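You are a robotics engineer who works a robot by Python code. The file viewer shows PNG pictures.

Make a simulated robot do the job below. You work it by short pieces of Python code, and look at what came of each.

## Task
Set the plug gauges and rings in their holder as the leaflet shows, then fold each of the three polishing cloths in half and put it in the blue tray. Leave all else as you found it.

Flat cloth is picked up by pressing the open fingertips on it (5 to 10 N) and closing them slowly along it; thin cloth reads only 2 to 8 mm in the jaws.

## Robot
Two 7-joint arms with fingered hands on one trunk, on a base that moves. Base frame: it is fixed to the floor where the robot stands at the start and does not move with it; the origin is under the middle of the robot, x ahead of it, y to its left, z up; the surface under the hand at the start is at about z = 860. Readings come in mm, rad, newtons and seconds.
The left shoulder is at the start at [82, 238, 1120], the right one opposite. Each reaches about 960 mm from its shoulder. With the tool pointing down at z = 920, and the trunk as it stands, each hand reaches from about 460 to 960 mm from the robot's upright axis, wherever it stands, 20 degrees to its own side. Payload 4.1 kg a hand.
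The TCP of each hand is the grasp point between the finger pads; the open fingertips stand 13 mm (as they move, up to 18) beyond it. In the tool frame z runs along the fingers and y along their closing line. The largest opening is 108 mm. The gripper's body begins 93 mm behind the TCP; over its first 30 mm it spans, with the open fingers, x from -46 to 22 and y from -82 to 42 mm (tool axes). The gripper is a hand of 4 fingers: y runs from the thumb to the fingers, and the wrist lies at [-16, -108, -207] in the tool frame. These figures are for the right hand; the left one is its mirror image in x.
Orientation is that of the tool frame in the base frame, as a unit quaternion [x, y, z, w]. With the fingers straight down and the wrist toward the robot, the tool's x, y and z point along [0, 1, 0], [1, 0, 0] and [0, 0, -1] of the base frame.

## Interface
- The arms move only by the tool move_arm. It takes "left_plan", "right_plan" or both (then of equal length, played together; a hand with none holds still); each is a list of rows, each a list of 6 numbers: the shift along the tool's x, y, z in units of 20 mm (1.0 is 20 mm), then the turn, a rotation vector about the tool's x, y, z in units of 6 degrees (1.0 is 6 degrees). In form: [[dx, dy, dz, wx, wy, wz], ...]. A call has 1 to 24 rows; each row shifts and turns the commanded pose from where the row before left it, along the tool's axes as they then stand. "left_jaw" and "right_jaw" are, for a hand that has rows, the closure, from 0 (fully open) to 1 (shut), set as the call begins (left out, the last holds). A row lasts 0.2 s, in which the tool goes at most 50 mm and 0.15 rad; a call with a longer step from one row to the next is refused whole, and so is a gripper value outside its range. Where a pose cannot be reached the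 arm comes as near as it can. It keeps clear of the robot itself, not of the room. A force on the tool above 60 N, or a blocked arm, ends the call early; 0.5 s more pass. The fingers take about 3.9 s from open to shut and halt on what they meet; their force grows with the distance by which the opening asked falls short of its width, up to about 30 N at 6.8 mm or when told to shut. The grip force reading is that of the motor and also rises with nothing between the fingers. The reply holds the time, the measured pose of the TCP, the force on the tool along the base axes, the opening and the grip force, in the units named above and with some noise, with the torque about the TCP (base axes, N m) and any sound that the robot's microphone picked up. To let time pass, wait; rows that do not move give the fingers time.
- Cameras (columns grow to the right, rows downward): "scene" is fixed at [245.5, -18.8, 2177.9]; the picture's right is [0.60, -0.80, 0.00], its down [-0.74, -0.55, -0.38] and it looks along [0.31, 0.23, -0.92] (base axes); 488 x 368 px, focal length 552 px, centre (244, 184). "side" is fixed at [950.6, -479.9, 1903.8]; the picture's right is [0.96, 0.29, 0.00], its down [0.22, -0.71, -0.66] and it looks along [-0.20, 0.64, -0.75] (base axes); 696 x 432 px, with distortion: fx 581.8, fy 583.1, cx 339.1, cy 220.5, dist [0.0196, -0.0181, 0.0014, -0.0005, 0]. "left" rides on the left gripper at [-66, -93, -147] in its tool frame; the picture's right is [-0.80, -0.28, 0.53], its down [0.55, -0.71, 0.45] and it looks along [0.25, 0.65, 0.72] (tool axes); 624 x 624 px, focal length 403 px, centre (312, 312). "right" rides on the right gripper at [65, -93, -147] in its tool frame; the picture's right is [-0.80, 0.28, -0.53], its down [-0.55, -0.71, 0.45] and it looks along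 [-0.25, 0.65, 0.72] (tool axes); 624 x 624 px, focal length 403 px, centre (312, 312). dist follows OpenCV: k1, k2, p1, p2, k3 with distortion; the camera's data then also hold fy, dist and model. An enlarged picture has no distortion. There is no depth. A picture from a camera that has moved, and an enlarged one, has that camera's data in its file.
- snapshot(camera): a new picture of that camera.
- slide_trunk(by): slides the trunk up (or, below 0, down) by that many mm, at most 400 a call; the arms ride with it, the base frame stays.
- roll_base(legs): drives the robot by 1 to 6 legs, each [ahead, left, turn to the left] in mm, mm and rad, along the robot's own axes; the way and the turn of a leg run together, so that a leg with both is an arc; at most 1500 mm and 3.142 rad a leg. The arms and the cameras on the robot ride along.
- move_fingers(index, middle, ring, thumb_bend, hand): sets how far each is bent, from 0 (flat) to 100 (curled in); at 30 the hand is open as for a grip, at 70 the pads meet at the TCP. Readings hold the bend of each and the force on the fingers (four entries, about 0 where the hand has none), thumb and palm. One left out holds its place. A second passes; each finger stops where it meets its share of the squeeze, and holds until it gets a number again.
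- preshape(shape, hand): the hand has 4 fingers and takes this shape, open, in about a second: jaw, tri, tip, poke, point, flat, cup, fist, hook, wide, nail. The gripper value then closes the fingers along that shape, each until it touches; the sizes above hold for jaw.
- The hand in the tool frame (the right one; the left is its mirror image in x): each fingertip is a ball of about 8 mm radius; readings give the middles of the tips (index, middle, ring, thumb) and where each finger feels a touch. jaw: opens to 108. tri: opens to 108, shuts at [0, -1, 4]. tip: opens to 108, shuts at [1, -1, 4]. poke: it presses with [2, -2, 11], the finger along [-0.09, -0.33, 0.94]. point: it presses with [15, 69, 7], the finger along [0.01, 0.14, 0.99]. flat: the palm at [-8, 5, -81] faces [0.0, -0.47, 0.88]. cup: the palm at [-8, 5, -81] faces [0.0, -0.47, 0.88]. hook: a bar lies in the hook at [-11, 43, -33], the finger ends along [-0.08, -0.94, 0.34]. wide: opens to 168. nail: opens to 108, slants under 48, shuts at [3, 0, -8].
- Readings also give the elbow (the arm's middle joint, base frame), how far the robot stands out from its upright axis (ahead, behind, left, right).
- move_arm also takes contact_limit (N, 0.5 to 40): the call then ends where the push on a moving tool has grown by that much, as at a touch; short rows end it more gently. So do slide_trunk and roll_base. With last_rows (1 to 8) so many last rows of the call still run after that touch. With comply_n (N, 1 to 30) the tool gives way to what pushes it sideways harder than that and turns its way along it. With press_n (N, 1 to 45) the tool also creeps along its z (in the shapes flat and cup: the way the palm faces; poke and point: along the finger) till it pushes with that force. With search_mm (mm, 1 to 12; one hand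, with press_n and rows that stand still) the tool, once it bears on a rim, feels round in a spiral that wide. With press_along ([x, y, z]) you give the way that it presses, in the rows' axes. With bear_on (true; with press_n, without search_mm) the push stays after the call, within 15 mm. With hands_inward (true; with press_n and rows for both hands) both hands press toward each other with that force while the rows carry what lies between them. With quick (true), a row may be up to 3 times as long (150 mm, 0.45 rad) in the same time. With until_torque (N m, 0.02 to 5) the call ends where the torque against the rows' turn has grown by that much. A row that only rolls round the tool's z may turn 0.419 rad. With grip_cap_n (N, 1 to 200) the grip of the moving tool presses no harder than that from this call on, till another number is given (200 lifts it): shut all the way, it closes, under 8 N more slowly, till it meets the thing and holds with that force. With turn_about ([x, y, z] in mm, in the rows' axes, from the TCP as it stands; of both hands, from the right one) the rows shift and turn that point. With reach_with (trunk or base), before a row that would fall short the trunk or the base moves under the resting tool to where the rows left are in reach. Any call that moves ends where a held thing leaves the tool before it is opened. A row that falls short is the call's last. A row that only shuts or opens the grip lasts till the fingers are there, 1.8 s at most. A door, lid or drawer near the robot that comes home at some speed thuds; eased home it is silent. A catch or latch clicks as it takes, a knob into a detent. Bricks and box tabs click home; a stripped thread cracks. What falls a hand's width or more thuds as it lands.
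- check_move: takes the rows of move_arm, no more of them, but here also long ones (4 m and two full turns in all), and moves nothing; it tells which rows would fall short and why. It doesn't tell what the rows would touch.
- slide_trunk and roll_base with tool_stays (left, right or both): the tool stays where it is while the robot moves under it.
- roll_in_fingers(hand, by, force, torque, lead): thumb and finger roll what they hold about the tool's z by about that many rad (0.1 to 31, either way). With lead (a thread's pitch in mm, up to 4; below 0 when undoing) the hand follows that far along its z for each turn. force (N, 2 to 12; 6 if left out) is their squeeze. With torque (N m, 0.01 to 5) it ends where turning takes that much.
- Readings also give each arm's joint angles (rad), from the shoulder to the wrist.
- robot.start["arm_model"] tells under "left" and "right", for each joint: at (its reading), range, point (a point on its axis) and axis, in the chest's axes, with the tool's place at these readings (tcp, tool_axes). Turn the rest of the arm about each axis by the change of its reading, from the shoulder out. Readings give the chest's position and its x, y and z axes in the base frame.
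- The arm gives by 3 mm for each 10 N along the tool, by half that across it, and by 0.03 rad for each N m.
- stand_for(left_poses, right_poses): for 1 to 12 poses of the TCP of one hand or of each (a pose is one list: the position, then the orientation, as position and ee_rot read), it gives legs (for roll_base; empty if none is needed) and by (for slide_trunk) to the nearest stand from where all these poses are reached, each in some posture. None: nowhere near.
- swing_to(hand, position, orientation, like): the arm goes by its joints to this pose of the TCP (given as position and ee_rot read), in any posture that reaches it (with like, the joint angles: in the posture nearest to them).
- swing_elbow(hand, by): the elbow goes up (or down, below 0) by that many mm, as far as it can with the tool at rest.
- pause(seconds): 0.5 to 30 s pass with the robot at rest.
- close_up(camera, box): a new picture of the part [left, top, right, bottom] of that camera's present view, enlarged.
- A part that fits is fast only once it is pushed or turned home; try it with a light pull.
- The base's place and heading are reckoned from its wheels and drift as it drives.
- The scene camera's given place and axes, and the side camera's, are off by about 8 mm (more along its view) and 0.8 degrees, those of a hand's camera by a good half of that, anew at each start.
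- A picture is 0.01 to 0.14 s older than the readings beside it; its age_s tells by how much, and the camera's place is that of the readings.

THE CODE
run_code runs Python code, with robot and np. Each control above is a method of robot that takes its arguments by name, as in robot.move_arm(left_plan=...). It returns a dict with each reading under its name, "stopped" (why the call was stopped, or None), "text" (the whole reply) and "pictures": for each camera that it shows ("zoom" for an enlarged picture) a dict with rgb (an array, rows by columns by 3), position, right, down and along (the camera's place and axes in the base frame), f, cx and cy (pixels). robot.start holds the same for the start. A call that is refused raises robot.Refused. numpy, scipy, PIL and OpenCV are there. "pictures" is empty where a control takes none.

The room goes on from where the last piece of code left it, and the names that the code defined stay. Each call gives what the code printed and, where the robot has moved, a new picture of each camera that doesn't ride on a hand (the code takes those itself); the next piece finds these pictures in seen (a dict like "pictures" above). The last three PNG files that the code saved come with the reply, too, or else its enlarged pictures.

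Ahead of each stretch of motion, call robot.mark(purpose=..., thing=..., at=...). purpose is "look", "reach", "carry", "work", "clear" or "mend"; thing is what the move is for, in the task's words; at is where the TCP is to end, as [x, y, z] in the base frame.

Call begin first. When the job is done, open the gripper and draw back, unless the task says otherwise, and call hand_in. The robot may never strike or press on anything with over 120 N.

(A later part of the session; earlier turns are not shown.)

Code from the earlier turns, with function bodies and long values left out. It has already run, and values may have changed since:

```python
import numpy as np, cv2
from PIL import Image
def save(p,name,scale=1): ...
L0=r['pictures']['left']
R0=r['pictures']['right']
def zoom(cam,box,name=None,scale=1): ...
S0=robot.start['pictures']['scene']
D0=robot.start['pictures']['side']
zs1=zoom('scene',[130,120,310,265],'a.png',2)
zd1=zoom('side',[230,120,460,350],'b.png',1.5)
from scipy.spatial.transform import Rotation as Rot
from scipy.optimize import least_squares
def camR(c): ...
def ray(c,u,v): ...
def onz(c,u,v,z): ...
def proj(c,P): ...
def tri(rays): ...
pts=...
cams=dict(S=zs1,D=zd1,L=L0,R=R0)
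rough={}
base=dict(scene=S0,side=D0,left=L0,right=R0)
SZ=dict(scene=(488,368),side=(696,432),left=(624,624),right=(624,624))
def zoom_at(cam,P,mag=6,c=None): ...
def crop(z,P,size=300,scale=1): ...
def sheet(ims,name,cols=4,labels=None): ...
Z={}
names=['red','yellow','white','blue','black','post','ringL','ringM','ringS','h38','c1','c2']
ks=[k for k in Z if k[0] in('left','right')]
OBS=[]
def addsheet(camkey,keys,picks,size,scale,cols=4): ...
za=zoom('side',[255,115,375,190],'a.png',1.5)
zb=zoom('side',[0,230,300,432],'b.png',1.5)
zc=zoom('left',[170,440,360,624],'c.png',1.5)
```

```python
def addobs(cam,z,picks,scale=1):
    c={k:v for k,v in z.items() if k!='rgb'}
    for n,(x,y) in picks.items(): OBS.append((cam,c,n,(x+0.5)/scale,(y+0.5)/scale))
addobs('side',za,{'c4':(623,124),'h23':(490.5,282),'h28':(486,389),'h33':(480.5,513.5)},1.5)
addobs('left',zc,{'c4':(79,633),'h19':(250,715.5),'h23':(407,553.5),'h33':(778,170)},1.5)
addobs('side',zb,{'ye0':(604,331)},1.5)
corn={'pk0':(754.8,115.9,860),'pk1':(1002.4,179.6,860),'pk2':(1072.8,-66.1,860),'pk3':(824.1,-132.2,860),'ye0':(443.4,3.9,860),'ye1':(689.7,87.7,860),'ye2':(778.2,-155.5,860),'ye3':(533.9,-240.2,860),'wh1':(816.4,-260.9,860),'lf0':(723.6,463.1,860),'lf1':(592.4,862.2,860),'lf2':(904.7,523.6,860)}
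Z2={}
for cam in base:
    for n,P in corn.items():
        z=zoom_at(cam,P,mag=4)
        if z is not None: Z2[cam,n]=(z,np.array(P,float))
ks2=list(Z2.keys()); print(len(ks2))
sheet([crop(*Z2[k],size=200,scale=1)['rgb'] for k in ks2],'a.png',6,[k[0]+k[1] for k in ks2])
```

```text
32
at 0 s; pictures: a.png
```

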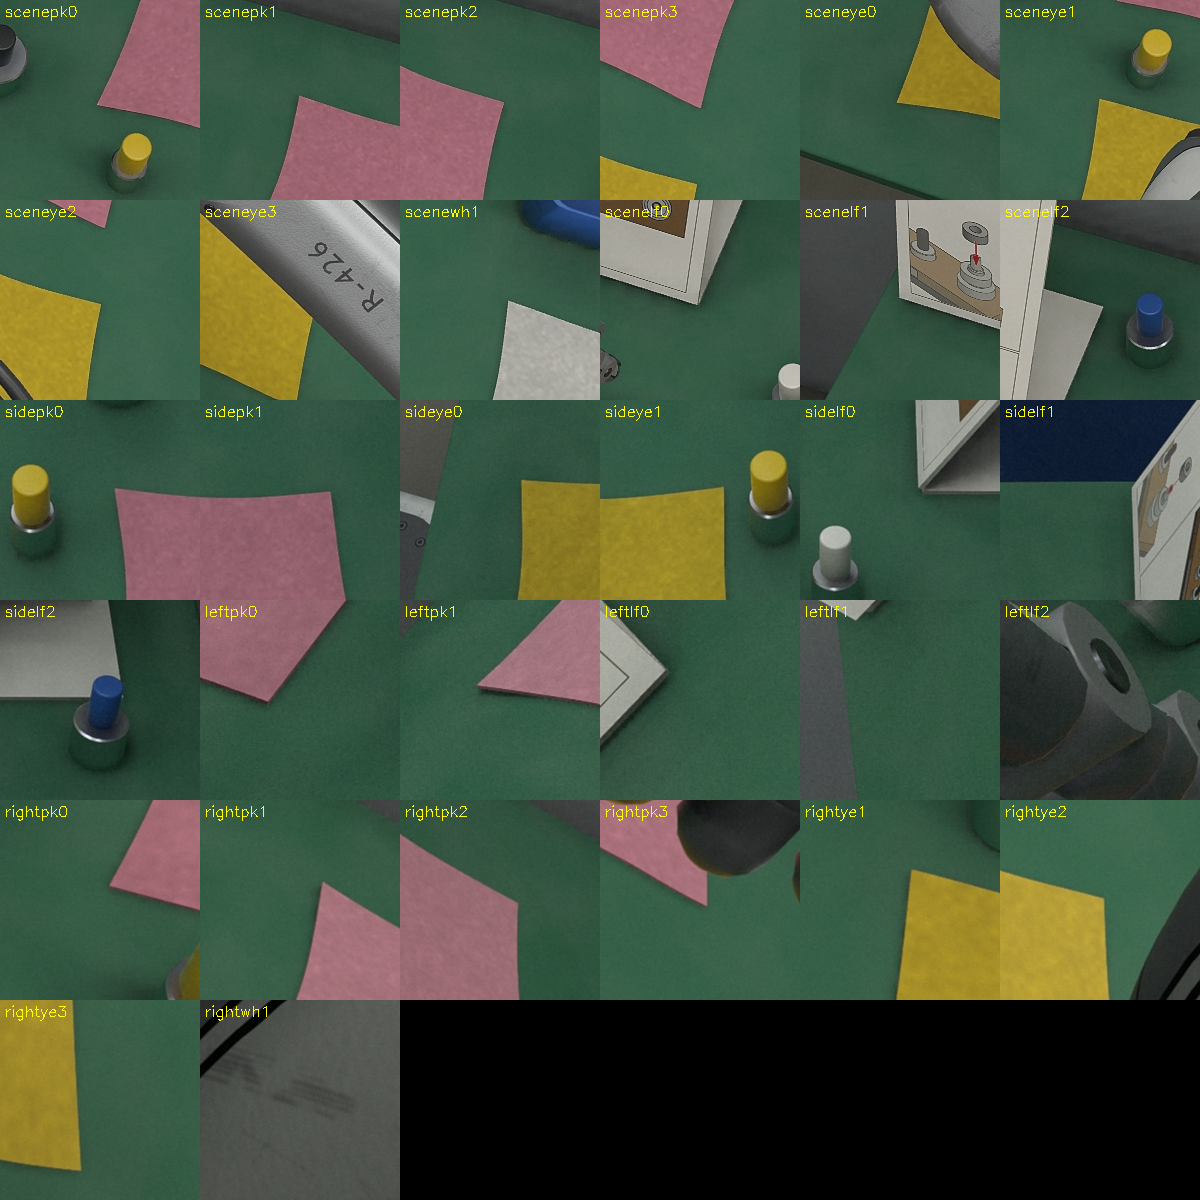

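```python
def addsheet2(ZZ,keys,picks,size,scale,cols):
    T=int(size*scale)
    for (x,y) in picks:
        k=keys[int(y//T)*cols+int(x//T)]
        c=crop(*ZZ[k],size=size,scale=scale); c.pop('rgb')
        OBS.append((k[0],c,k[1],x%T+0.5,y%T+0.5))
addsheet2(Z2,ks2,[(300,96),(503,103),(701,107),(897,102),(101,304),(508,301),(698,303),(900,297),(115,488),(331,492),(919,488),(1132,488),(268,700),(477,686),(667,672),(323,883),(518,903),(707,905),(1104,898),(81,1170)],200,1,6)
GROUP={}
for n in ['red','yellow','white','blue','black']: GROUP[n]='zplug'
for n in ['ringL','ringM','ringS']: GROUP[n]='zring'
for n in ['h19','h23','h28','h33','h38','c1','c2','c3','c4']: GROUP[n]='zhold'
for n in ['pk0','pk1','pk2','pk3','ye0','ye1','ye2','ye3','wh1']: GROUP[n]='zcloth'
CAL={k:np.zeros(6) for k in base}
def corr(c,cam,p=None):
    p=CAL[cam] if p is None else p
    R=camR(c); 
    U,_,Vt=np.linalg.svd(R); R=U@Vt
    R2=Rot.from_rotvec(p[3:]).as_matrix()@R
    d=dict(c); d['position']=np.array(c['position'])+R.T@p[:3]; d['right'],d['down'],d['along']=R2
    return d
def bundle(OBS,extra=None,verbose=True):
    nm=sorted({o[2] for o in OBS}); gs=sorted({GROUP[n] for n in nm if n in GROUP})
    P0=[]
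    for n in nm:
        rs=[ray(corr(o[1],o[0]),o[3],o[4]) for o in OBS if o[2]==n]
        if len(rs)>1 and len({tuple(np.round(r[0]/30)) for r in rs})>1: P0.append(tri(rs)[0])
        else:
            z={'zhold':890,'zcloth':861,'zring':872,'zplug':920}.get(GROUP.get(n),860); o,d=rs[0]; P0.append(o+d*(z-o[2])/d[2])
    P0=np.array(P0); g0=[np.mean([P0[i,2] for i,n in enumerate(nm) if GROUP.get(n)==g]) for g in gs]
    cl=list(CAL)
    def unpack(x):
        return {c:x[6*i:6*i+6]*np.array([1,1,1,.001,.001,.001]) for i,c in enumerate(cl)}, dict(zip(nm,x[24:24+3*len(nm)].reshape(-1,3))), dict(zip(gs,x[24+3*len(nm):]))
    def res(x):
        C,P,G=unpack(x); r=[]
        for cam,c,n,u,v in OBS:
            cc=corr(c,cam,C[cam]); dist=np.linalg.norm(P[n]-cc['position'])
            r+=list((proj(cc,P[n])[0]-[u,v])*dist/c['f']/(0.5 if cam in('scene','side') else 0.35))
        for c in cl:
            s=1 if c in('scene','side') else 0.55
            r+=list(C[c][:3]/(np.array([5,5,9])*s))+list(C[c][3:]/(0.009*s))
        for n in nm:
            if n in GROUP: r.append((P[n][2]-G[GROUP[n]])/0.3)
        if extra: r+=extra(C,P,G)
        return np.array(r)
    x0=np.concatenate([np.concatenate([CAL[c]/np.array([1,1,1,.001,.001,.001]) for c in cl]),P0.ravel(),g0])
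    s=least_squares(res,x0,loss='soft_l1',f_scale=2)
    C,P,G=unpack(s.x); cov=np.linalg.inv(s.jac.T@s.jac); sd=np.sqrt(np.diag(cov))
    if verbose:
        for c in cl: print(c,C[c][:3],np.degrees(C[c][3:]).round(2).tolist())
        for i,n in enumerate(nm): print(n,P[n],sd[24+3*i:27+3*i])
        print(G)
        rr=res(s.x)[:2*len(OBS)].reshape(-1,2); print('rms',rr.std(),[(OBS[i][0],OBS[i][2],rr[i].round(1).tolist()) for i in range(len(OBS)) if np.abs(rr[i]).max()>2])
    return C,P,G
C,PT,G=bundle(OBS); CAL.update(C)
```

```text
scene [-2.5 -0.9 -0.3] [-0.43, -0.25, -0.82]
side [-1.8  3.  -4.9] [0.05, 0.03, -0.19]
left [ 2.7 -0.4 -1.3] [0.05, -0.02, 0.34]
right [-1.3 -3.  -2. ] [0.14, -0.09, 0.41]
black [740.3 183.8 917.9] [3.  2.3 3.6]
blue [909.4 472.7 918.1] [4.1 3.1 3.7]
c1 [672.6 306.4 892.5] [2.9 2.4 3.8]
c2 [586.6 279.7 892.6] [2.7 2.3 3.8]
c4 [557.5 680.5 892.7] [3.2 4.1 3.8]
h19 [529.3 639.6 892.6] [3.1 3.9 3.8]
h23 [541.8 598.  892.7] [3.  3.6 3.8]
h28 [555.7 552.5 892.6] [3.1 3.5 3.8]
h33 [571.3 501.8 892.6] [2.9 3.1 3.8]
h38 [588.  446.8 892.6] [2.9 2.9 3.8]
lf0 [733.2 464.8 865.2] [3.4 3.  3.9]
lf1 [613.7 869.3 865.2] [3.8 5.3 4.2]
pk0 [759.5 117.7 861.8] [3.1 2.4 3.9]
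pk1 [1015.8  179.7  862. ] [4.3 2.7 3.9]
pk2 [1078.6  -71.9  862. ] [4.7 3.3 3.9]
pk3 [ 824.6 -134.2  861.9] [3.4 3.1 3.9]
post [615.8 351.3 952.1] [2.8 2.5 3.5]
red [499.6 273.9 918.1] [2.5 2.3 3.7]
ringL [740.3 291.  874.2] [3.2 2.4 3.9]
ringM [472.5 400.8 874.4] [2.7 2.7 3.9]
ringS [816.7 345.8 874.5] [3.5 2.7 3.9]
wh1 [ 818.  -260.4  861.9] [3.5 3.6 3.9]
white [708.3 366.  918. ] [3.1 2.6 3.6]
ye0 [447.4  11.1 862. ] [2.4 2.4 3.9]
ye1 [698.   90.9 862. ] [2.9 2.3 3.9]
ye2 [ 780.4 -155.8  861.9] [3.2 3.1 3.9]
ye3 [ 529.9 -236.1  861.9] [2.7 3.4 3.9]
yellow [728.8  78.1 918.2] [2.9 2.3 3.6]
{'zcloth': np.float64(861.9361887272679), 'zhold': np.float64(892.6194005472576), 'zplug': np.float64(918.0587101343933), 'zring': np.float64(874.349448891549)}
rms 0.3818968938784838 []
at 0 s; pictures: none, as the robot has not moved
```

```python
def circ(P,r,n=72):
    a=np.linspace(0,2*np.pi,n,endpoint=False); return np.array(P)+np.stack([r*np.cos(a),r*np.sin(a),0*a],1)
def draw(im,c,pts,col=(255,0,255),closed=True):
    q=proj(c,pts)-0.5
    for p in q: cv2.circle(im,(int(round(p[0]*16)),int(round(p[1]*16))),8,col,-1,cv2.LINE_AA,4)
def edge_r(z,cam,P,r0,r1):
    c=corr(z,cam); im=np.asarray(z['rgb']).astype(np.float32); rs=np.arange(r0,r1,0.1); prof=[]
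    for r in rs:
        q=(proj(c,circ(P,r,120))-0.5).astype(np.float32)
        prof.append(cv2.remap(im,q[:,0][None],q[:,1][None],cv2.INTER_LINEAR)[0])
    prof=np.array(prof); g=np.median(np.linalg.norm(prof[2:]-prof[:-2],axis=2),1); return round(2*rs[1+g.argmax()],1)
for n,(a,b) in dict(ringL=((13,21),(24,32)),ringM=((9,16),(19,27)),ringS=((6,12),(15,22))).items():
    print(n,[(edge_r(Z[c,n][0],c,PT[n],*a),edge_r(Z[c,n][0],c,PT[n],*b)) for c in('scene','side','left')])
print('h38',[edge_r(Z[c,'h38'][0],c,PT['h38'],16,24) for c in('scene','side','left')])
for n,d in(('h33',33),('h28',28),('h23',23),('h19',19)):
    print(n,edge_r(za,'side',PT[n],d/2-2,d/2+4),edge_r(zc,'left',PT[n],d/2-2,d/2+4))
ims=[]
for cam in('side','left'):
  for n in('black','white','post','ringL'):
    c=crop(*Z[cam,n],size=200 if cam=='side' else 400,scale=1.5 if cam=='side' else .75); im=c['rgb']; c=corr(c,cam); P=PT[n]
    if n=='post': L=[(0,6.5),(-1.5,8),(-20,8),(-21.5,12),(-40,12),(-41.5,16),(-60,16)]
    elif n=='ringL': L=[(0,28),(-14,28),(0,17)]
    else: r={'black':19,'white':14}[n]; L=[(-1,9),(-30,9),(-31,r),(-58,r)]
    for dz,r in L: draw(im,c,circ(P+[0,0,dz],r,36))
    ims.append(im)
sheet(ims,'a.png',4)
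for n,s,d in [('top right',(223,36),(444,121)),('top left',(59,-5),(427,19))]:
    print(n,tri([ray(corr(S0,'scene'),*s),ray(corr(D0,'side'),*d)]))
TH=np.arctan2(*(PT['h19']-PT['h38'])[[1,0]])-np.pi/2; print(np.degrees(TH))
```

```text
ringL [(np.float64(35.0), np.float64(56.8)), (np.float64(34.4), np.float64(57.4)), (np.float64(33.6), np.float64(57.0))]
ringM [(np.float64(26.6), np.float64(47.2)), (np.float64(26.6), np.float64(47.2)), (np.float64(26.0), np.float64(47.8))]
ringS [(np.float64(18.4), np.float64(37.8)), (np.float64(19.2), np.float64(36.6)), (np.float64(18.4), np.float64(37.4))]
h38 [np.float64(39.6), np.float64(39.8), np.float64(39.0)]
h33 35.2 35.6
h28 29.6 25.0
h23 24.6 25.4
h19 20.0 20.6
top right (array([ 878.1,  502.1, 1132.7]), [np.float64(1.47529926185915), np.float64(1.475299261858725)])
top left (array([ 757.4,  914.5, 1117.4]), [np.float64(4.365656236210781), np.float64(4.365656236210588)])
16.936681804669643
at 0 s; pictures: a.png
```

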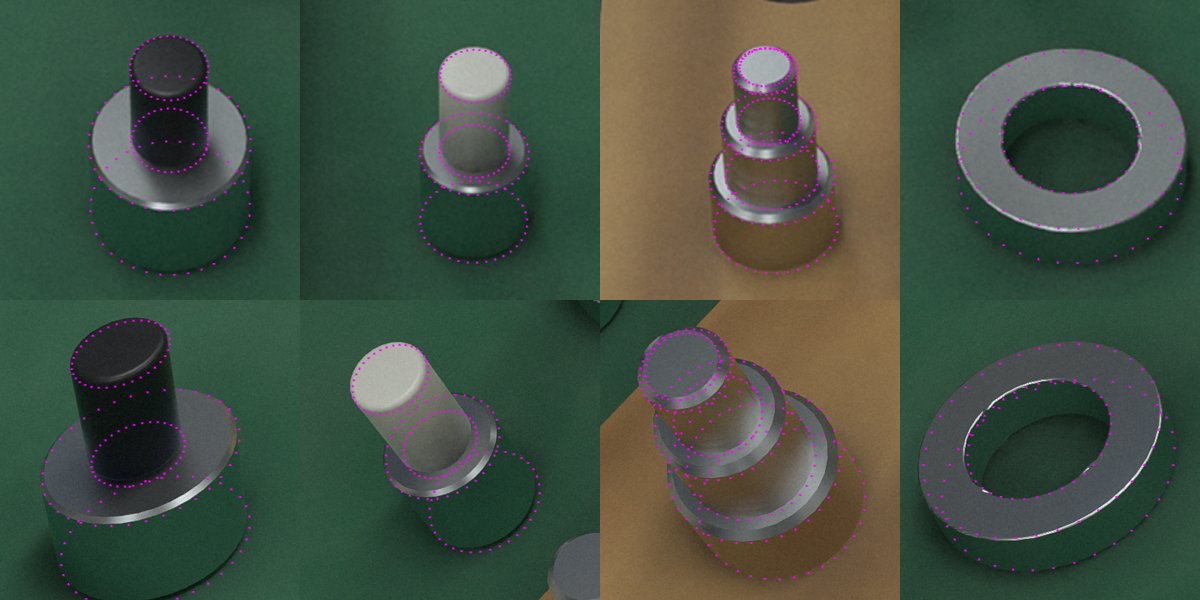

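```python
U=np.array([np.cos(TH),np.sin(TH),0]); V=np.array([-np.sin(TH),np.cos(TH),0]); ZZ=np.array([0,0,1.]); TB=np.stack([U,V,ZZ],1)
def T(P): return np.asarray(P)@TB
def B(u,v,z): return TB@np.array([u,v,z],float)
for n in PT: print(n,T(PT[n]),end='; ')
cS=corr(S0,'scene'); cD=corr(D0,'side')
print('\nedge',[T(onz(cS,*uv,860)) for uv in [(30,267),(300,367),(240,68),(486,135),(99,308)]], 'leg foot',T(onz(cS,97,306,0)))
cb=corr(zb,'side')
for z in(150,200,250,300,350):
    print(z,[onz(cb,x/1.5,y/1.5,z) for x,y in[(322,420),(165,650),(355,298),(532,348),(252,338)]])
zoom('side',[350,90,480,230],'a.png',1.5); zoom('scene',[0,220,160,368],'b.png',1.5)
AM=robot.start['arm_model']
def fk(hand,q):
    m=AM[hand]; Rm=np.eye(3); t=np.zeros(3); pts=[];axs=[]
    for i in range(7):
        p=Rm@np.array(m['point'][i])+t; a=Rm@np.array(m['axis'][i]); a/=np.linalg.norm(a); pts.append(p); axs.append(a)
        Ri=Rot.from_rotvec(a*(q[i]-m['at'][i])).as_matrix(); Rm=Ri@Rm; t=Ri@(t-p)+p
    return Rm@np.array(m['tcp'])+t, Rm@np.array(m['tool_axes']).T, np.array(pts), np.array(axs)
def Rdown(yaw_deg,tilt_y=0,tilt_x=0):
    # yaw relative to the table's depth axis
    R0=np.array([[0,1,0],[1,0,0],[0,0,-1.]]).T
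    return Rot.from_euler('z',TH+np.radians(yaw_deg)).as_matrix()@R0@Rot.from_euler('yx',[tilt_y,tilt_x],degrees=True).as_matrix()
def ik(hand,P,R,stand,q0=None,dz=0):
    # stand: (u,v,heading relative to the table)
    Rb=Rot.from_euler('z',TH+np.radians(stand[2])).as_matrix(); o=B(stand[0],stand[1],1112+dz)+Rb@np.array([4,0,0])
    Pc=Rb.T@(P-o); Rc=Rb.T@R; m=AM[hand]; lo,hi=np.array(m['range']).T; q0=np.array(m['at'] if q0 is None else q0)
    def f(q):
        p,Rq,_,_=fk(hand,q); return np.concatenate([p-Pc,300*Rot.from_matrix(Rq@Rc.T).as_rotvec(),0.5*(q-q0)])
    s=least_squares(f,np.clip(q0,lo+.06,hi-.06),bounds=(lo+.05,hi-.05),max_nfev=60)
    pts=fk(hand,s.x)[2]@Rb.T+o
    return s.x,np.linalg.norm(s.fun[:6]),pts
for hand in('left','right'):
  for st in[(0,0,0),(80,50,0),(130,100,0),(130,200,0),(130,200,15)]:
    print(hand,st,[(y,round(ik(hand,PT['blue']-[0,0,12],Rdown(y),st)[1])) for y in(0,15,30,45)])
```

```text
black [761.7 -39.8 917.9]; blue [1007.6  187.3  918.1]; c1 [732.6  97.2 892.5]; c2 [642.6  96.7 892.6]; c4 [731.6 488.6 892.7]; h19 [692.6 457.7 892.6]; h23 [692.5 414.2 892.7]; h28 [692.5 366.6 892.6]; h33 [692.7 313.6 892.6]; h38 [692.6 256.2 892.6]; lf0 [836.8 231.  865.2]; lf1 [840.3 652.8 865.2]; pk0 [ 760.9 -108.7  861.8]; pk1 [1024.1 -124.   862. ]; pk2 [1010.8 -383.   862. ]; pk3 [ 749.7 -368.6  861.9]; post [691.4 156.7 952.1]; red [557.7 116.4 918.1]; ringL [793.   62.7 874.2]; ringM [568.8 245.8 874.4]; ringS [882.   92.9 874.5]; wh1 [ 706.6 -487.4  861.9]; white [784.2 143.8 918. ]; ye0 [ 431.2 -119.7  862. ]; ye1 [ 694.2 -116.4  862. ]; ye2 [ 701.1 -376.4  861.9]; ye3 [ 438.1 -380.2  861.9]; yellow [ 720.  -137.6  918.2]; 
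edge [array([383.3, 519.4, 860. ]), array([ 373. , -170.3,  860. ]), array([1096.2,  223.1,  860. ]), array([1105.8, -474.5,  860. ]), array([347. , 318.3, 860. ])] leg foot [428.4 593.3  -0. ]
150 [array([-125.6,  172. ,  150. ]), array([-132.2,  -80.7,  150. ]), array([-173.7,  309.5,  150. ]), array([ 39.9, 310.1, 150. ]), array([-251.3,  234.4,  150. ])]
200 [array([-95. , 153.2, 200. ]), array([-101.4,  -92.3,  200. ]), array([-141.6,  286.8,  200. ]), array([ 65.8, 287.4, 200. ]), array([-217.1,  213.9,  200. ])]
250 [array([-64.3, 134.5, 250. ]), array([ -70.6, -103.8,  250. ]), array([-109.6,  264.2,  250. ]), array([ 91.7, 264.7, 250. ]), array([-182.8,  193.4,  250. ])]
300 [array([-33.7, 115.8, 300. ]), array([ -39.7, -115.3,  300. ]), array([-77.6, 241.5, 300. ]), array([117.7, 242.1, 300. ]), array([-148.6,  172.9,  300. ])]
350 [array([ -3.,  97., 350.]), array([  -8.9, -126.9,  350. ]), array([-45.6, 218.9, 350. ]), array([143.6, 219.4, 350. ]), array([-114.4,  152.4,  350. ])]
left (0, 0, 0) [(0, 67), (15, 68), (30, 75), (45, 88)]
left (80, 50, 0) [(0, 3), (15, 6), (30, 15), (45, 30)]
left (130, 100, 0) [(0, 0), (15, 0), (30, 0), (45, 1)]
left (130, 200, 0) [(0, 0), (15, 0), (30, 10), (45, 28)]
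left (130, 200, 15) [(0, 43), (15, 50), (30, 63), (45, 80)]
right (0, 0, 0) [(0, 159), (15, 155), (30, 168), (45, 195)]
right (80, 50, 0) [(0, 78), (15, 75), (30, 95), (45, 131)]
right (130, 100, 0) [(0, 22), (15, 23), (30, 52), (45, 96)]
right (130, 200, 0) [(0, 0), (15, 9), (30, 51), (45, 100)]
right (130, 200, 15) [(0, 0), (15, 0), (30, 20), (45, 73)]
at 0 s; pictures: a.png, b.png
```

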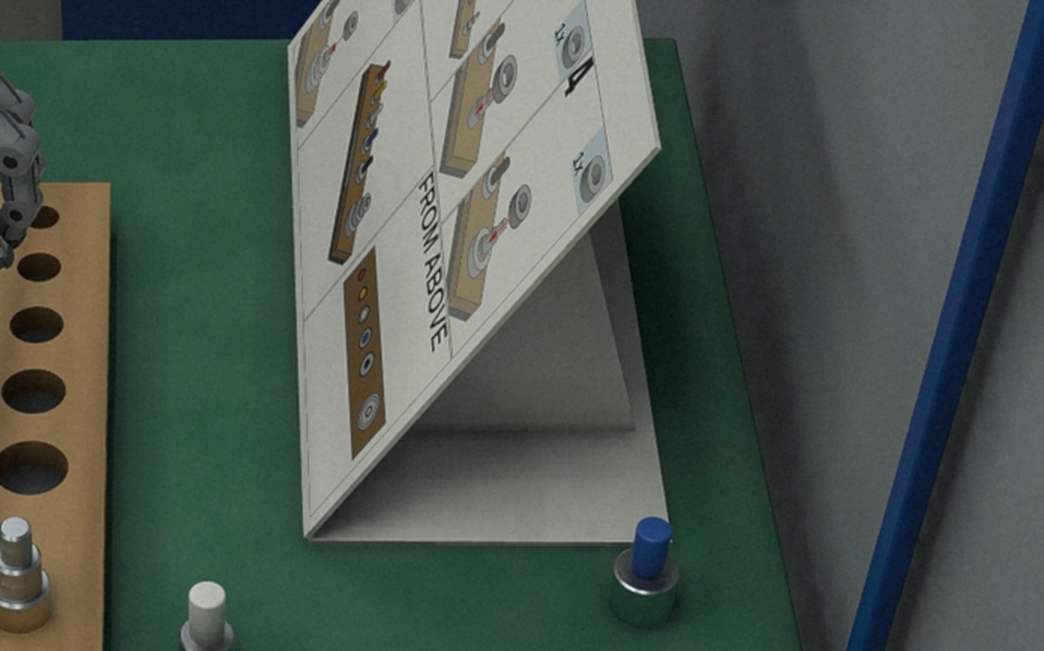

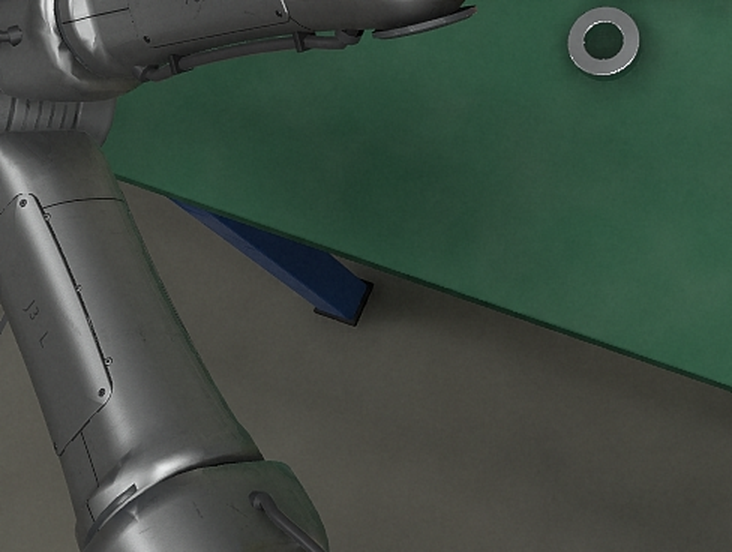

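```python
def pose(P,R): return [float(x) for x in P]+[float(x) for x in Rot.from_matrix(R).as_quat()]
cand={'black':(906,-15),'blue':(906,35),'white':(906,0),'yellow':(906,-25),'red':(906,-15),'ringM':(873,0),'ringS':(873,0),'ringL':(873,0),'h19':(920,10),'h38':(920,0),'post':(960,0)}
ps=[pose([*PT[n][:2],z],Rdown(y)) for n,(z,y) in cand.items()]
print(robot.stand_for(left_poses=ps))
for st in[(120,60,0),(140,80,0),(150,100,0),(140,100,-8)]:
    print(st)
    for n,(z,y) in cand.items():
        q,e,pts=ik('left',np.array([*PT[n][:2],z]),Rdown(y),st); print('  ',n,round(e),np.round(q,2).tolist(),T(pts[3]))
```

```text
{'stopped': None, 'text': 'legs: [[225.0, -150.0, 0.0], [0.0, 0.0, -0.262]]\nby: 0.0', 'legs': [[225.0, -150.0, 0.0], [0.0, 0.0, -0.262]], 'by': 0.0, 'pictures': {}}
(120, 60, 0)
   black 0 [1.29, 0.4, -1.16, 1.79, 0.73, -1.53, 1.3] [ 582.9  328.6 1040.1]
   blue 0 [1.43, 0.24, -1.04, 0.61, 0.68, -1.37, 1.28] [ 590.6  256.9 1081.2]
   white 0 [1.0, 0.61, -0.86, 1.96, 0.62, -1.72, 1.2] [532.9 438.1 976.1]
   yellow 0 [1.38, 0.23, -1.22, 1.7, 0.76, -1.45, 1.27] [ 586.4  257.4 1055.5]
   red 52 [0.9, 0.57, -0.94, 2.46, 0.66, -1.96, 1.32] [513.7 432.9 935.4]
   ringM 62 [0.43, 0.57, -0.56, 2.46, 0.35, -1.96, 0.95] [379.  476.9 827.2]
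   ringS 0 [1.13, 0.44, -0.96, 1.5, 0.61, -1.47, 1.12] [564.2 365.2 996. ]
   ringL 0 [1.08, 0.47, -1.02, 1.81, 0.57, -1.66, 1.31] [554.8 378.  979.3]
   h19 0 [0.4, 1.11, -0.21, 2.25, 0.81, -1.62, 0.93] [332.1 627.  970.4]
   h38 0 [0.74, 0.82, -0.6, 2.35, 0.68, -1.85, 1.14] [454.1 531.4 946. ]
   post 0 [1.04, 0.72, -0.82, 2.31, 0.78, -1.93, 1.4] [ 529.4  470.5 1006.7]
(140, 80, 0)
   black 0 [1.35, 0.39, -1.23, 1.82, 0.76, -1.52, 1.4] [ 608.   337.6 1060.1]
   blue 0 [1.37, 0.26, -0.96, 0.79, 0.59, -1.48, 1.33] [ 608.8  291.8 1062.9]
   white 0 [1.03, 0.6, -0.92, 2.02, 0.63, -1.75, 1.29] [558.3 453.2 983.5]
   yellow 0 [1.43, 0.2, -1.27, 1.71, 0.78, -1.45, 1.35] [ 607.1  261.6 1069.1]
   red 60 [1.0, 0.54, -1.05, 2.46, 0.7, -1.96, 1.46] [555.5 434.1 961.1]
   ringM 40 [0.17, -0.35, -0.32, 2.46, -0.58, -1.96, -0.09] [295.8 174.  766.5]
   ringS 0 [1.11, 0.41, -0.94, 1.55, 0.56, -1.53, 1.14] [581.4 373.8 983.3]
   ringL 0 [1.13, 0.47, -1.09, 1.86, 0.6, -1.67, 1.41] [581.6 392.6 993.2]
   h19 0 [0.39, 1.1, -0.22, 2.33, 0.8, -1.67, 0.99] [349.3 646.3 966.5]
   h38 0 [0.77, 0.81, -0.67, 2.41, 0.68, -1.89, 1.23] [481.7 546.1 950. ]
   post 0 [1.08, 0.7, -0.89, 2.35, 0.8, -1.96, 1.5] [ 558.8  480.3 1018.2]
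(150, 100, 0)
   black 0 [1.31, 0.31, -1.18, 1.79, 0.71, -1.58, 1.37] [ 614.5  334.5 1039.6]
   blue 0 [1.38, 0.27, -1.02, 0.84, 0.63, -1.51, 1.4] [ 619.3  312.1 1065.7]
   white 0 [1.04, 0.56, -0.94, 2.02, 0.62, -1.78, 1.32] [573.4 457.9 981.3]
   yellow 0 [1.46, 0.16, -1.29, 1.68, 0.79, -1.44, 1.38] [ 615.1  262.8 1075.4]
   red 58 [1.09, 0.51, -1.13, 2.46, 0.73, -1.96, 1.58] [582.2 433.9 983.3]
   ringM 40 [0.13, -0.35, -0.42, 2.46, -0.62, -1.96, -0.03] [292.1 192.  764.4]
   ringS 0 [1.12, 0.38, -0.96, 1.56, 0.56, -1.56, 1.18] [593.5 382.4 984. ]
   ringL 0 [1.12, 0.41, -1.08, 1.85, 0.57, -1.71, 1.42] [592.1 393.3 984.7]
   h19 0 [0.4, 1.08, -0.25, 2.38, 0.78, -1.71, 1.05] [365.9 662.  962.8]
   h38 0 [0.81, 0.8, -0.73, 2.43, 0.68, -1.91, 1.3] [503.6 558.  957.5]
   post 0 [1.14, 0.68, -0.95, 2.36, 0.82, -1.96, 1.58] [ 579.1  488.  1032.9]
(140, 100, -8)
   black 0 [1.22, 0.46, -1.11, 1.89, 0.69, -1.65, 1.39] [ 632.2  333.2 1026.1]
   blue 0 [1.26, 0.47, -0.93, 1.04, 0.58, -1.61, 1.43] [ 637.2  332.9 1046.2]
   white 0 [0.93, 0.69, -0.82, 2.11, 0.6, -1.83, 1.33] [584.6 455.6 968.6]
   yellow 0 [1.33, 0.29, -1.2, 1.78, 0.73, -1.55, 1.37] [ 632.4  257.9 1044.7]
   red 81 [1.04, 0.64, -1.07, 2.46, 0.78, -1.96, 1.59] [605.  421.  987.2]
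   ringM 53 [0.17, -0.35, -0.27, 2.46, -0.68, -1.96, -0.06] [307.2 172.9 765.8]
   ringS 0 [1.06, 0.57, -0.94, 1.68, 0.59, -1.58, 1.24] [611.9 395.3 988.3]
   ringL 0 [0.98, 0.51, -0.93, 1.93, 0.5, -1.81, 1.36] [598.3 382.8 952. ]
   h19 0 [0.15, 1.14, 0.01, 2.42, 0.8, -1.7, 1.03] [362.4 658.5 962.9]
   h38 10 [0.65, 0.86, -0.54, 2.46, 0.68, -1.96, 1.25] [512.3 544.6 938.3]
   post 0 [1.08, 0.86, -0.9, 2.45, 0.86, -1.96, 1.64] [ 594.1  492.1 1043.1]
at 0 s; pictures: scene, side
```

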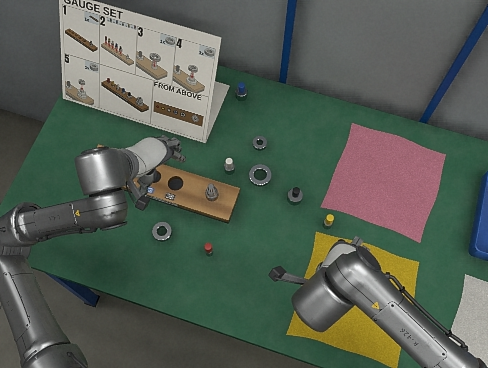

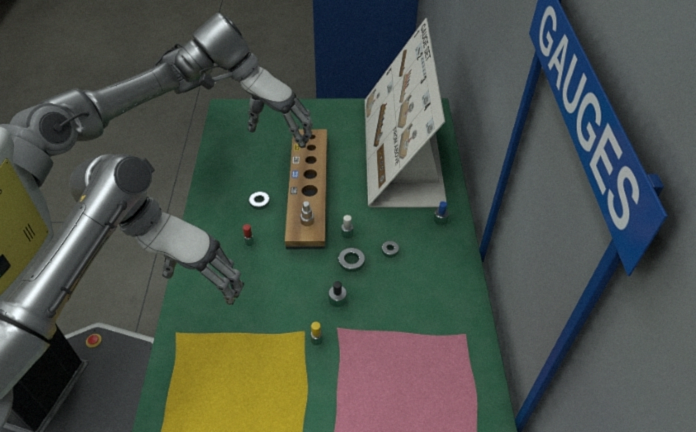

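```python
def fkJ(hand,q):
    p,R,pts,axs=fk(hand,q); J=np.vstack([np.cross(axs,p-pts).T,300*axs.T]); return p,R,pts,J
def ik2(hand,P,R,stand,dz=0,elz=None,q0=None,it=60):
    Rb=Rot.from_euler('z',TH+np.radians(stand[2])).as_matrix(); o=B(stand[0],stand[1],1112+dz)+Rb@np.array([4,0,0])
    Pc=Rb.T@(P-o); Rc=Rb.T@R; m=AM[hand]; lo,hi=np.array(m['range']).T; q=np.array(m['at'] if q0 is None else q0,float); mid=(lo+hi)/2; half=(hi-lo)/2
    for i in range(it):
        p,Rq,pts,J=fkJ(hand,q); e=np.concatenate([Pc-p,300*Rot.from_matrix(Rc@Rq.T).as_rotvec()])
        Ji=J.T@np.linalg.inv(J@J.T+100*np.eye(6)); dq=Ji@e
        x=(q-mid)/half; g=-x**7/half
        dq+=(np.eye(7)-np.linalg.pinv(J)@J)@g*(0.5 if i<it-10 else 0)
        dq*=min(1,0.25/max(1e-9,np.abs(dq).max())); q=np.clip(q+dq,lo,hi)
    return q,np.linalg.norm(e),pts@Rb.T+o,np.minimum(q-lo,hi-q).min()
import time; t=time.time()
for st,dz in[((130,60,0),100),((130,60,0),160),((130,0,0),130),((140,30,-10),130)]:
    print(st,dz)
    for n,(z,y) in cand.items():
        q,e,pts,mg=ik2('left',np.array([*PT[n][:2],z]),Rdown(y),st,dz); print('  ',n,round(e),round(mg,2),np.round(q,2).tolist(),T(pts[3]))
print(time.time()-t)
```

```text
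(130, 60, 0) 100
   black 0 0.62 [1.19, 0.38, -1.32, 1.75, 0.59, -1.38, 1.38] [ 579.7  334.9 1097.9]
   blue 0 0.56 [1.3, 0.21, -1.12, 0.6, 0.64, -1.25, 1.36] [ 590.1  258.2 1128.5]
   white 0 0.57 [1.03, 0.72, -1.21, 1.95, 0.56, -1.44, 1.43] [ 534.3  469.7 1092.4]
   yellow 0 0.61 [1.27, 0.21, -1.39, 1.66, 0.62, -1.32, 1.35] [ 584.2  261.4 1108. ]
   red 21 0.0 [0.81, 0.71, -1.33, 2.51, 0.3, -1.77, 1.49] [ 484.9  487.1 1023.7]
   ringM 12 0.0 [0.24, 0.69, -0.8, 2.51, 0.1, -1.78, 1.08] [311.8 520.8 919.9]
   ringS 0 0.7 [1.04, 0.43, -1.1, 1.45, 0.52, -1.31, 1.2] [ 556.2  370.6 1056.7]
   ringL 0 0.56 [1.06, 0.51, -1.27, 1.76, 0.5, -1.45, 1.48] [ 555.4  394.1 1068. ]
   h19 0 0.3 [0.28, 1.18, -0.45, 2.21, 0.63, -1.33, 1.06] [ 302.4  641.9 1074.2]
   h38 0 0.19 [0.75, 1.01, -1.02, 2.32, 0.52, -1.5, 1.37] [ 437.9  576.9 1081.9]
   post 0 0.19 [1.22, 0.91, -1.4, 2.32, 0.66, -1.52, 1.73] [ 533.5  510.7 1180.5]
(130, 60, 0) 160
   black 0 0.66 [1.04, 0.31, -1.29, 1.65, 0.45, -1.35, 1.31] [ 553.5  326.5 1097.9]
   blue 0 0.37 [1.39, 0.13, -1.8, 0.4, 1.25, -0.98, 1.45] [ 585.8  223.2 1190.6]
   white 0 0.59 [0.85, 0.62, -1.13, 1.85, 0.41, -1.42, 1.33] [ 506.5  453.8 1084.8]
   yellow 0 0.56 [1.13, 0.15, -1.39, 1.56, 0.49, -1.28, 1.3] [ 561.6  257.  1114.1]
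   red 0 0.1 [0.46, 0.56, -1.16, 2.42, 0.06, -1.73, 1.15] [389.  463.2 979.1]
   ringM 0 0.11 [0.11, 0.66, -0.82, 2.41, -0.02, -1.6, 1.03] [266.6 511.6 960.7]
   ringS 0 0.76 [0.94, 0.36, -1.08, 1.34, 0.41, -1.22, 1.16] [ 537.5  354.2 1077.7]
   ringL 0 0.61 [0.9, 0.42, -1.2, 1.65, 0.35, -1.4, 1.38] [ 524.6  378.6 1066.7]
   h19 0 0.38 [0.19, 1.04, -0.44, 2.13, 0.5, -1.29, 0.98] [ 287.8  617.7 1078.5]
   h38 0 0.29 [0.57, 0.88, -0.94, 2.22, 0.36, -1.47, 1.25] [ 406.9  557.4 1073. ]
   post 0 0.27 [0.99, 0.82, -1.32, 2.25, 0.49, -1.55, 1.63] [ 513.1  506.3 1157.3]
(130, 0, 0) 130
   black 0 0.63 [1.03, 0.47, -1.24, 1.82, 0.5, -1.38, 1.28] [ 551.2  325.1 1084. ]
   blue 0 0.61 [1.21, 0.28, -1.02, 0.65, 0.55, -1.21, 1.31] [ 583.9  237.7 1133.1]
   white 0 0.57 [0.83, 0.76, -1.05, 1.94, 0.48, -1.4, 1.27] [ 489.   442.5 1076.3]
   yellow 0 0.67 [1.11, 0.31, -1.33, 1.76, 0.52, -1.34, 1.27] [ 566.4  257.4 1091.7]
   red 13 0.0 [0.35, 0.65, -0.96, 2.51, 0.15, -1.74, 1.01] [353.4 440.  952.5]
   ringM 0 0.02 [0.07, 0.82, -0.67, 2.49, 0.14, -1.55, 1.01] [250.3 504.3 971. ]
   ringS 0 0.75 [0.91, 0.49, -1.01, 1.47, 0.46, -1.26, 1.1] [ 529.5  345.5 1056.9]
   ringL 0 0.6 [0.88, 0.57, -1.15, 1.79, 0.41, -1.41, 1.34] [ 516.6  373.8 1054.8]
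   h19 0 0.42 [0.13, 1.12, -0.27, 2.09, 0.64, -1.24, 0.85] [ 268.3  575.9 1073.7]
   h38 0 0.24 [0.49, 1.0, -0.78, 2.27, 0.47, -1.42, 1.15] [ 374.8  534.2 1066.7]
   post 0 0.19 [0.91, 0.97, -1.18, 2.33, 0.55, -1.52, 1.51] [ 476.3  495.7 1139.9]
(140, 30, -10) 130
   black 0 0.56 [0.97, 0.63, -1.24, 1.95, 0.47, -1.45, 1.42] [ 602.7  338.7 1089.7]
   blue 0 0.59 [1.02, 0.56, -0.92, 1.07, 0.48, -1.42, 1.45] [ 615.8  310.8 1104.1]
   white 0 0.42 [0.71, 0.92, -1.0, 2.1, 0.45, -1.47, 1.4] [ 532.2  467.3 1082.8]
   yellow 0 0.59 [1.07, 0.45, -1.33, 1.88, 0.49, -1.42, 1.4] [ 616.8  262.9 1093.4]
   red 29 0.0 [0.0, 0.24, -0.64, 2.51, -0.17, -1.89, 0.52] [290.6 320.1 867.1]
   ringM 36 0.0 [-0.18, 0.68, -0.49, 2.51, -0.01, -1.63, 0.91] [249.  485.  937.6]
   ringS 0 0.66 [0.79, 0.67, -0.95, 1.66, 0.43, -1.35, 1.22] [ 567.   378.1 1051.3]
   ringL 0 0.52 [0.8, 0.73, -1.12, 1.94, 0.39, -1.49, 1.47] [ 563.8  396.3 1059.5]
   h19 0 0.28 [-0.23, 1.12, 0.02, 2.23, 0.6, -1.26, 0.92] [ 277.1  597.4 1077.3]
   h38 0 0.11 [0.25, 1.09, -0.61, 2.4, 0.41, -1.48, 1.24] [ 406.2  555.9 1065.8]
   post 0 0.05 [0.77, 1.1, -1.1, 2.46, 0.5, -1.62, 1.62] [ 524.6  507.5 1138.2]
0.5364408493041992
at 0 s; pictures: none, as the robot has not moved
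```

```python
st=(130,40,0)
for dz in(110,150):
  print('dz',dz)
  for n,zs in[('red',(906,980)),('ringM',(873,990)),('post',(905,990)),('h38',(920,980)),('h19',(920,980)),('blue',(906,945))]:
    out=[]
    for y in(-45,-30,-15,0,15,30,45):
        rr=[ik2('left',np.array([*PT[n][:2],z]),Rdown(y),st,dz) for z in zs]
        out.append((y,round(max(r[1] for r in rr)),round(min(r[3] for r in rr),2),round(min(r[2][3][2] for r in rr))))
    print(n,[tuple(float(a) for a in o) for o in out])
```

```text
dz 110
red [(-45.0, 68.0, 0.0, 987.0), (-30.0, 84.0, 0.0, 978.0), (-15.0, 94.0, 0.0, 985.0), (0.0, 97.0, 0.0, 1079.0), (15.0, 82.0, 0.0, 1206.0), (30.0, 54.0, 0.0, 1243.0), (45.0, 17.0, 0.0, 1219.0)]
ringM [(-45.0, 64.0, 0.0, 995.0), (-30.0, 94.0, 0.0, 992.0), (-15.0, 115.0, 0.0, 966.0), (0.0, 127.0, 0.0, 932.0), (15.0, 139.0, 0.0, 907.0), (30.0, 133.0, 0.0, 1053.0), (45.0, 105.0, 0.0, 1177.0)]
post [(-45.0, 0.0, 0.24, 1027.0), (-30.0, 0.0, 0.19, 1031.0), (-15.0, 0.0, 0.17, 1050.0), (0.0, 0.0, 0.16, 1091.0), (15.0, 0.0, 0.16, 1156.0), (30.0, 0.0, 0.2, 1216.0), (45.0, 0.0, 0.26, 1251.0)]
h38 [(-45.0, 0.0, 0.26, 1043.0), (-30.0, 0.0, 0.2, 1040.0), (-15.0, 0.0, 0.16, 1050.0), (0.0, 0.0, 0.14, 1075.0), (15.0, 0.0, 0.13, 1123.0), (30.0, 0.0, 0.14, 1188.0), (45.0, 0.0, 0.18, 1241.0)]
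h19 [(-45.0, 0.0, 0.52, 1077.0), (-30.0, 0.0, 0.43, 1065.0), (-15.0, 0.0, 0.35, 1058.0), (0.0, 0.0, 0.3, 1063.0), (15.0, 0.0, 0.27, 1081.0), (30.0, 0.0, 0.25, 1112.0), (45.0, 0.0, 0.25, 1155.0)]
blue [(-45.0, 5.0, 0.26, 1168.0), (-30.0, 0.0, 0.7, 1125.0), (-15.0, 0.0, 0.8, 1110.0), (0.0, 0.0, 0.78, 1106.0), (15.0, 0.0, 0.74, 1111.0), (30.0, 0.0, 0.66, 1123.0), (45.0, 0.0, 0.42, 1162.0)]
dz 150
red [(-45.0, 42.0, 0.0, 1000.0), (-30.0, 52.0, 0.0, 985.0), (-15.0, 57.0, 0.0, 969.0), (0.0, 63.0, 0.0, 969.0), (15.0, 55.0, 0.0, 1160.0), (30.0, 33.0, 0.0, 1227.0), (45.0, 20.0, 0.0, 1216.0)]
ringM [(-45.0, 46.0, 0.0, 1013.0), (-30.0, 72.0, 0.0, 1010.0), (-15.0, 86.0, 0.0, 991.0), (0.0, 91.0, 0.0, 961.0), (15.0, 101.0, 0.0, 929.0), (30.0, 103.0, 0.0, 898.0), (45.0, 83.0, 0.0, 1147.0)]
post [(-45.0, 0.0, 0.27, 1039.0), (-30.0, 0.0, 0.23, 1038.0), (-15.0, 0.0, 0.21, 1049.0), (0.0, 0.0, 0.2, 1076.0), (15.0, 0.0, 0.2, 1129.0), (30.0, 0.0, 0.23, 1198.0), (45.0, 0.0, 0.29, 1241.0)]
h38 [(-45.0, 0.0, 0.29, 1056.0), (-30.0, 0.0, 0.23, 1051.0), (-15.0, 0.0, 0.2, 1055.0), (0.0, 0.0, 0.18, 1071.0), (15.0, 0.0, 0.17, 1107.0), (30.0, 0.0, 0.18, 1169.0), (45.0, 0.0, 0.21, 1230.0)]
h19 [(-45.0, 0.0, 0.54, 1093.0), (-30.0, 0.0, 0.45, 1079.0), (-15.0, 0.0, 0.38, 1071.0), (0.0, 0.0, 0.34, 1071.0), (15.0, 0.0, 0.31, 1082.0), (30.0, 0.0, 0.29, 1106.0), (45.0, 0.0, 0.29, 1146.0)]
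blue [(-45.0, 16.0, 0.25, 1196.0), (-30.0, 0.0, 0.57, 1157.0), (-15.0, 0.0, 0.73, 1137.0), (0.0, 0.0, 0.74, 1131.0), (15.0, 0.0, 0.69, 1135.0), (30.0, 0.0, 0.54, 1150.0), (45.0, 6.0, 0.41, 1179.0)]
at 0 s; pictures: none, as the robot has not moved
```

```python
st=(0,0,-np.degrees(TH))
for dz in(0,80):
  print('dz',dz)
  for n,zs in[('red',(906,1000)),('black',(906,1010)),('white',(906,1010)),('yellow',(906,1010)),('h38',(920,1000)),('h19',(920,1000))]:
    out=[]
    for y in(-45,-30,-15,0,15):
        rr=[ik2('left',np.array([*PT[n][:2],z]),Rdown(y),st,dz) for z in zs]
        out.append((y,round(max(r[1] for r in rr)),round(min(r[3] for r in rr),2),round(min(r[2][3][2] for r in rr))))
    print(n,[tuple(float(a) for a in o) for o in out])
LAST=dict(robot.start)
def cur(hand): return np.array(LAST[hand+'_position'],float), Rot.from_quat(LAST[hand+'_ee_rot']).as_matrix()
def rows_from(P0,R0,poses):
    rows=[]; P,R=P0,R0
    for Pn,Rn in poses:
        rows.append([float(a) for a in np.concatenate([R.T@(Pn-P)/20,Rot.from_matrix(R.T@Rn).as_rotvec()/np.radians(6)])]); P,R=Pn,Rn
    return rows
def path(P0,R0,wps,step=40,rstep=0.12,n=None,blend=25,ease=True):
    """wps: list of (P,R or None). Corners are rounded; returns poses, one per row."""
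    Ps=[np.array(P0,float)]; Rs=[R0]
    for P,R in wps: Ps.append(np.array(P,float)); Rs.append(Rs[-1] if R is None else R)
    dense=[]
    for i in range(len(Ps)-1):
        w=Rot.from_matrix(Rs[i+1]@Rs[i].T).as_rotvec(); L=max(np.linalg.norm(Ps[i+1]-Ps[i]),np.linalg.norm(w)*step/rstep,1e-3); m=max(1,int(np.ceil(L)))
        for k in range(m):
            t=k/m; dense.append(np.concatenate([Ps[i]+t*(Ps[i+1]-Ps[i]),Rot.from_matrix(Rot.from_rotvec(w*t).as_matrix()@Rs[i]@R0.T).as_rotvec()]))
    dense.append(np.concatenate([Ps[-1],Rot.from_matrix(Rs[-1]@R0.T).as_rotvec()])); D=np.array(dense); N=len(D); S=D.copy()
    for i in range(N):
        h=min(blend,i,N-1-i); S[i]=D[i-h:i+h+1].mean(0)
    ds=np.maximum(np.linalg.norm(np.diff(S[:,:3],axis=0),axis=1),np.linalg.norm(np.diff(S[:,3:],axis=0),axis=1)*step/rstep); s=np.concatenate([[0],np.cumsum(ds+1e-9)])
    def prof(n):
        w=np.ones(n)
        if ease and n>=3:
            w[0]=.5; w[-1]=.35
            if n>=6: w[1]=.85; w[-2]=.7
        return w
    if n is None:
        n=1
        while s[-1]/prof(n).sum()>step: n+=1
    ts=np.cumsum(prof(n))/prof(n).sum()*s[-1]
    out=np.stack([np.interp(ts,s,S[:,j]) for j in range(6)],1)
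    return [(o[:3],Rot.from_rotvec(o[3:]).as_matrix()@R0) for o in out]
def show(r,hands=('left','right')):
    print('t',r.get('time_s'),'stopped',r['stopped'])
    for h in hands:
        P=np.array(r[h+'_position']); R=Rot.from_quat(r[h+'_ee_rot']).as_matrix(); e=Rot.from_matrix(R@Rdown(0).T).as_rotvec()
        print(h,'P',P,'T',T(P),'rot',np.degrees(e),'F',r[h+'_force'],'gap',r[h+'_finger_gap'],'grip',r[h+'_grip_force'],'ff',r[h+'_finger forces'],'elbowT',T(r[h+'_elbow']))
def upd(r):
    LAST.update({k:v for k,v in r.items() if k not in('pictures',)}); return r
def plan(left=None,right=None,**kw):
    w={h:x for h,x in(('left',left),('right',right)) if x is not None}
    n=kw.pop('n',None) or max(len(path(*cur(h),x,**kw)) for h,x in w.items())
    return {h+'_plan':rows_from(*cur(h),path(*cur(h),x,n=n,**kw)) for h,x in w.items()}
def go(left=None,right=None,step=40,rstep=0.12,blend=25,n=None,ease=True,hold=0,quiet=False,**kw):
    p=plan(left,right,step=step,rstep=rstep,blend=blend,n=n,ease=ease)
    for k in p: p[k]+= [[0.]*6]*hold
    r=upd(robot.move_arm(**p,**kw))
    if not quiet: show(r,[k[:-5] for k in p])
    return r
hov=np.array([*PT['black'][:2],965.])
p=plan(left=[(hov+[-40,30,50],Rdown(-20)),(hov,Rdown(-20))],right=[(np.array([480,-330,1100.]),Rdown(-17))])
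print(len(p['left_plan']),robot.check_move(**p)['text'])
```

```text
dz 0
red [(-45.0, 0.0, 0.02, 1011.0), (-30.0, 16.0, 0.0, 1024.0), (-15.0, 37.0, 0.0, 1047.0), (0.0, 48.0, 0.0, 1094.0), (15.0, 46.0, 0.0, 1163.0)]
black [(-45.0, 0.0, 0.72, 1024.0), (-30.0, 0.0, 0.68, 1034.0), (-15.0, 0.0, 0.63, 1058.0), (0.0, 0.0, 0.56, 1095.0), (15.0, 0.0, 0.51, 1141.0)]
white [(-45.0, 0.0, 0.72, 1023.0), (-30.0, 0.0, 0.71, 1023.0), (-15.0, 0.0, 0.67, 1033.0), (0.0, 0.0, 0.6, 1057.0), (15.0, 0.0, 0.54, 1092.0)]
yellow [(-45.0, 0.0, 0.72, 1031.0), (-30.0, 0.0, 0.67, 1050.0), (-15.0, 0.0, 0.61, 1083.0), (0.0, 0.0, 0.55, 1128.0), (15.0, 0.0, 0.51, 1172.0)]
h38 [(-45.0, 0.0, 0.53, 1037.0), (-30.0, 0.0, 0.45, 1038.0), (-15.0, 0.0, 0.39, 1051.0), (0.0, 0.0, 0.35, 1076.0), (15.0, 0.0, 0.33, 1107.0)]
h19 [(-45.0, 0.0, 0.68, 1057.0), (-30.0, 0.0, 0.74, 1043.0), (-15.0, 0.0, 0.7, 1037.0), (0.0, 0.0, 0.63, 1044.0), (15.0, 0.0, 0.58, 1069.0)]
dz 80
red [(-45.0, 0.0, 0.02, 1023.0), (-30.0, 19.0, 0.0, 1029.0), (-15.0, 37.0, 0.0, 1039.0), (0.0, 48.0, 0.0, 1076.0), (15.0, 48.0, 0.0, 1146.0)]
black [(-45.0, 0.0, 0.76, 1047.0), (-30.0, 0.0, 0.71, 1050.0), (-15.0, 0.0, 0.64, 1063.0), (0.0, 0.0, 0.57, 1090.0), (15.0, 0.0, 0.48, 1129.0)]
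white [(-45.0, 0.0, 0.78, 1049.0), (-30.0, 0.0, 0.73, 1045.0), (-15.0, 0.0, 0.68, 1049.0), (0.0, 0.0, 0.63, 1063.0), (15.0, 0.0, 0.55, 1090.0)]
yellow [(-45.0, 0.0, 0.74, 1050.0), (-30.0, 0.0, 0.68, 1059.0), (-15.0, 0.0, 0.61, 1081.0), (0.0, 0.0, 0.52, 1116.0), (15.0, 0.0, 0.46, 1160.0)]
h38 [(-45.0, 0.0, 0.53, 1058.0), (-30.0, 0.0, 0.45, 1053.0), (-15.0, 0.0, 0.39, 1059.0), (0.0, 0.0, 0.35, 1079.0), (15.0, 0.0, 0.33, 1111.0)]
h19 [(-45.0, 0.0, 0.73, 1082.0), (-30.0, 0.0, 0.79, 1067.0), (-15.0, 0.0, 0.7, 1057.0), (0.0, 0.0, 0.63, 1056.0), (15.0, 0.0, 0.58, 1072.0)]
11 every row is in reach
left fingertips at the last pose, as now bent (base frame): [[800.0, 171.0, 962.0], [802.0, 190.0, 962.0], [803.0, 208.0, 966.0], [679.0, 193.0, 964.0]]
right fingertips at the last pose, as now bent (base frame): [[540.0, -322.0, 1096.0], [541.0, -341.0, 1096.0], [541.0, -359.0, 1100.0], [418.0, -338.0, 1098.0]]
at 0 s; pictures: scene, side
```

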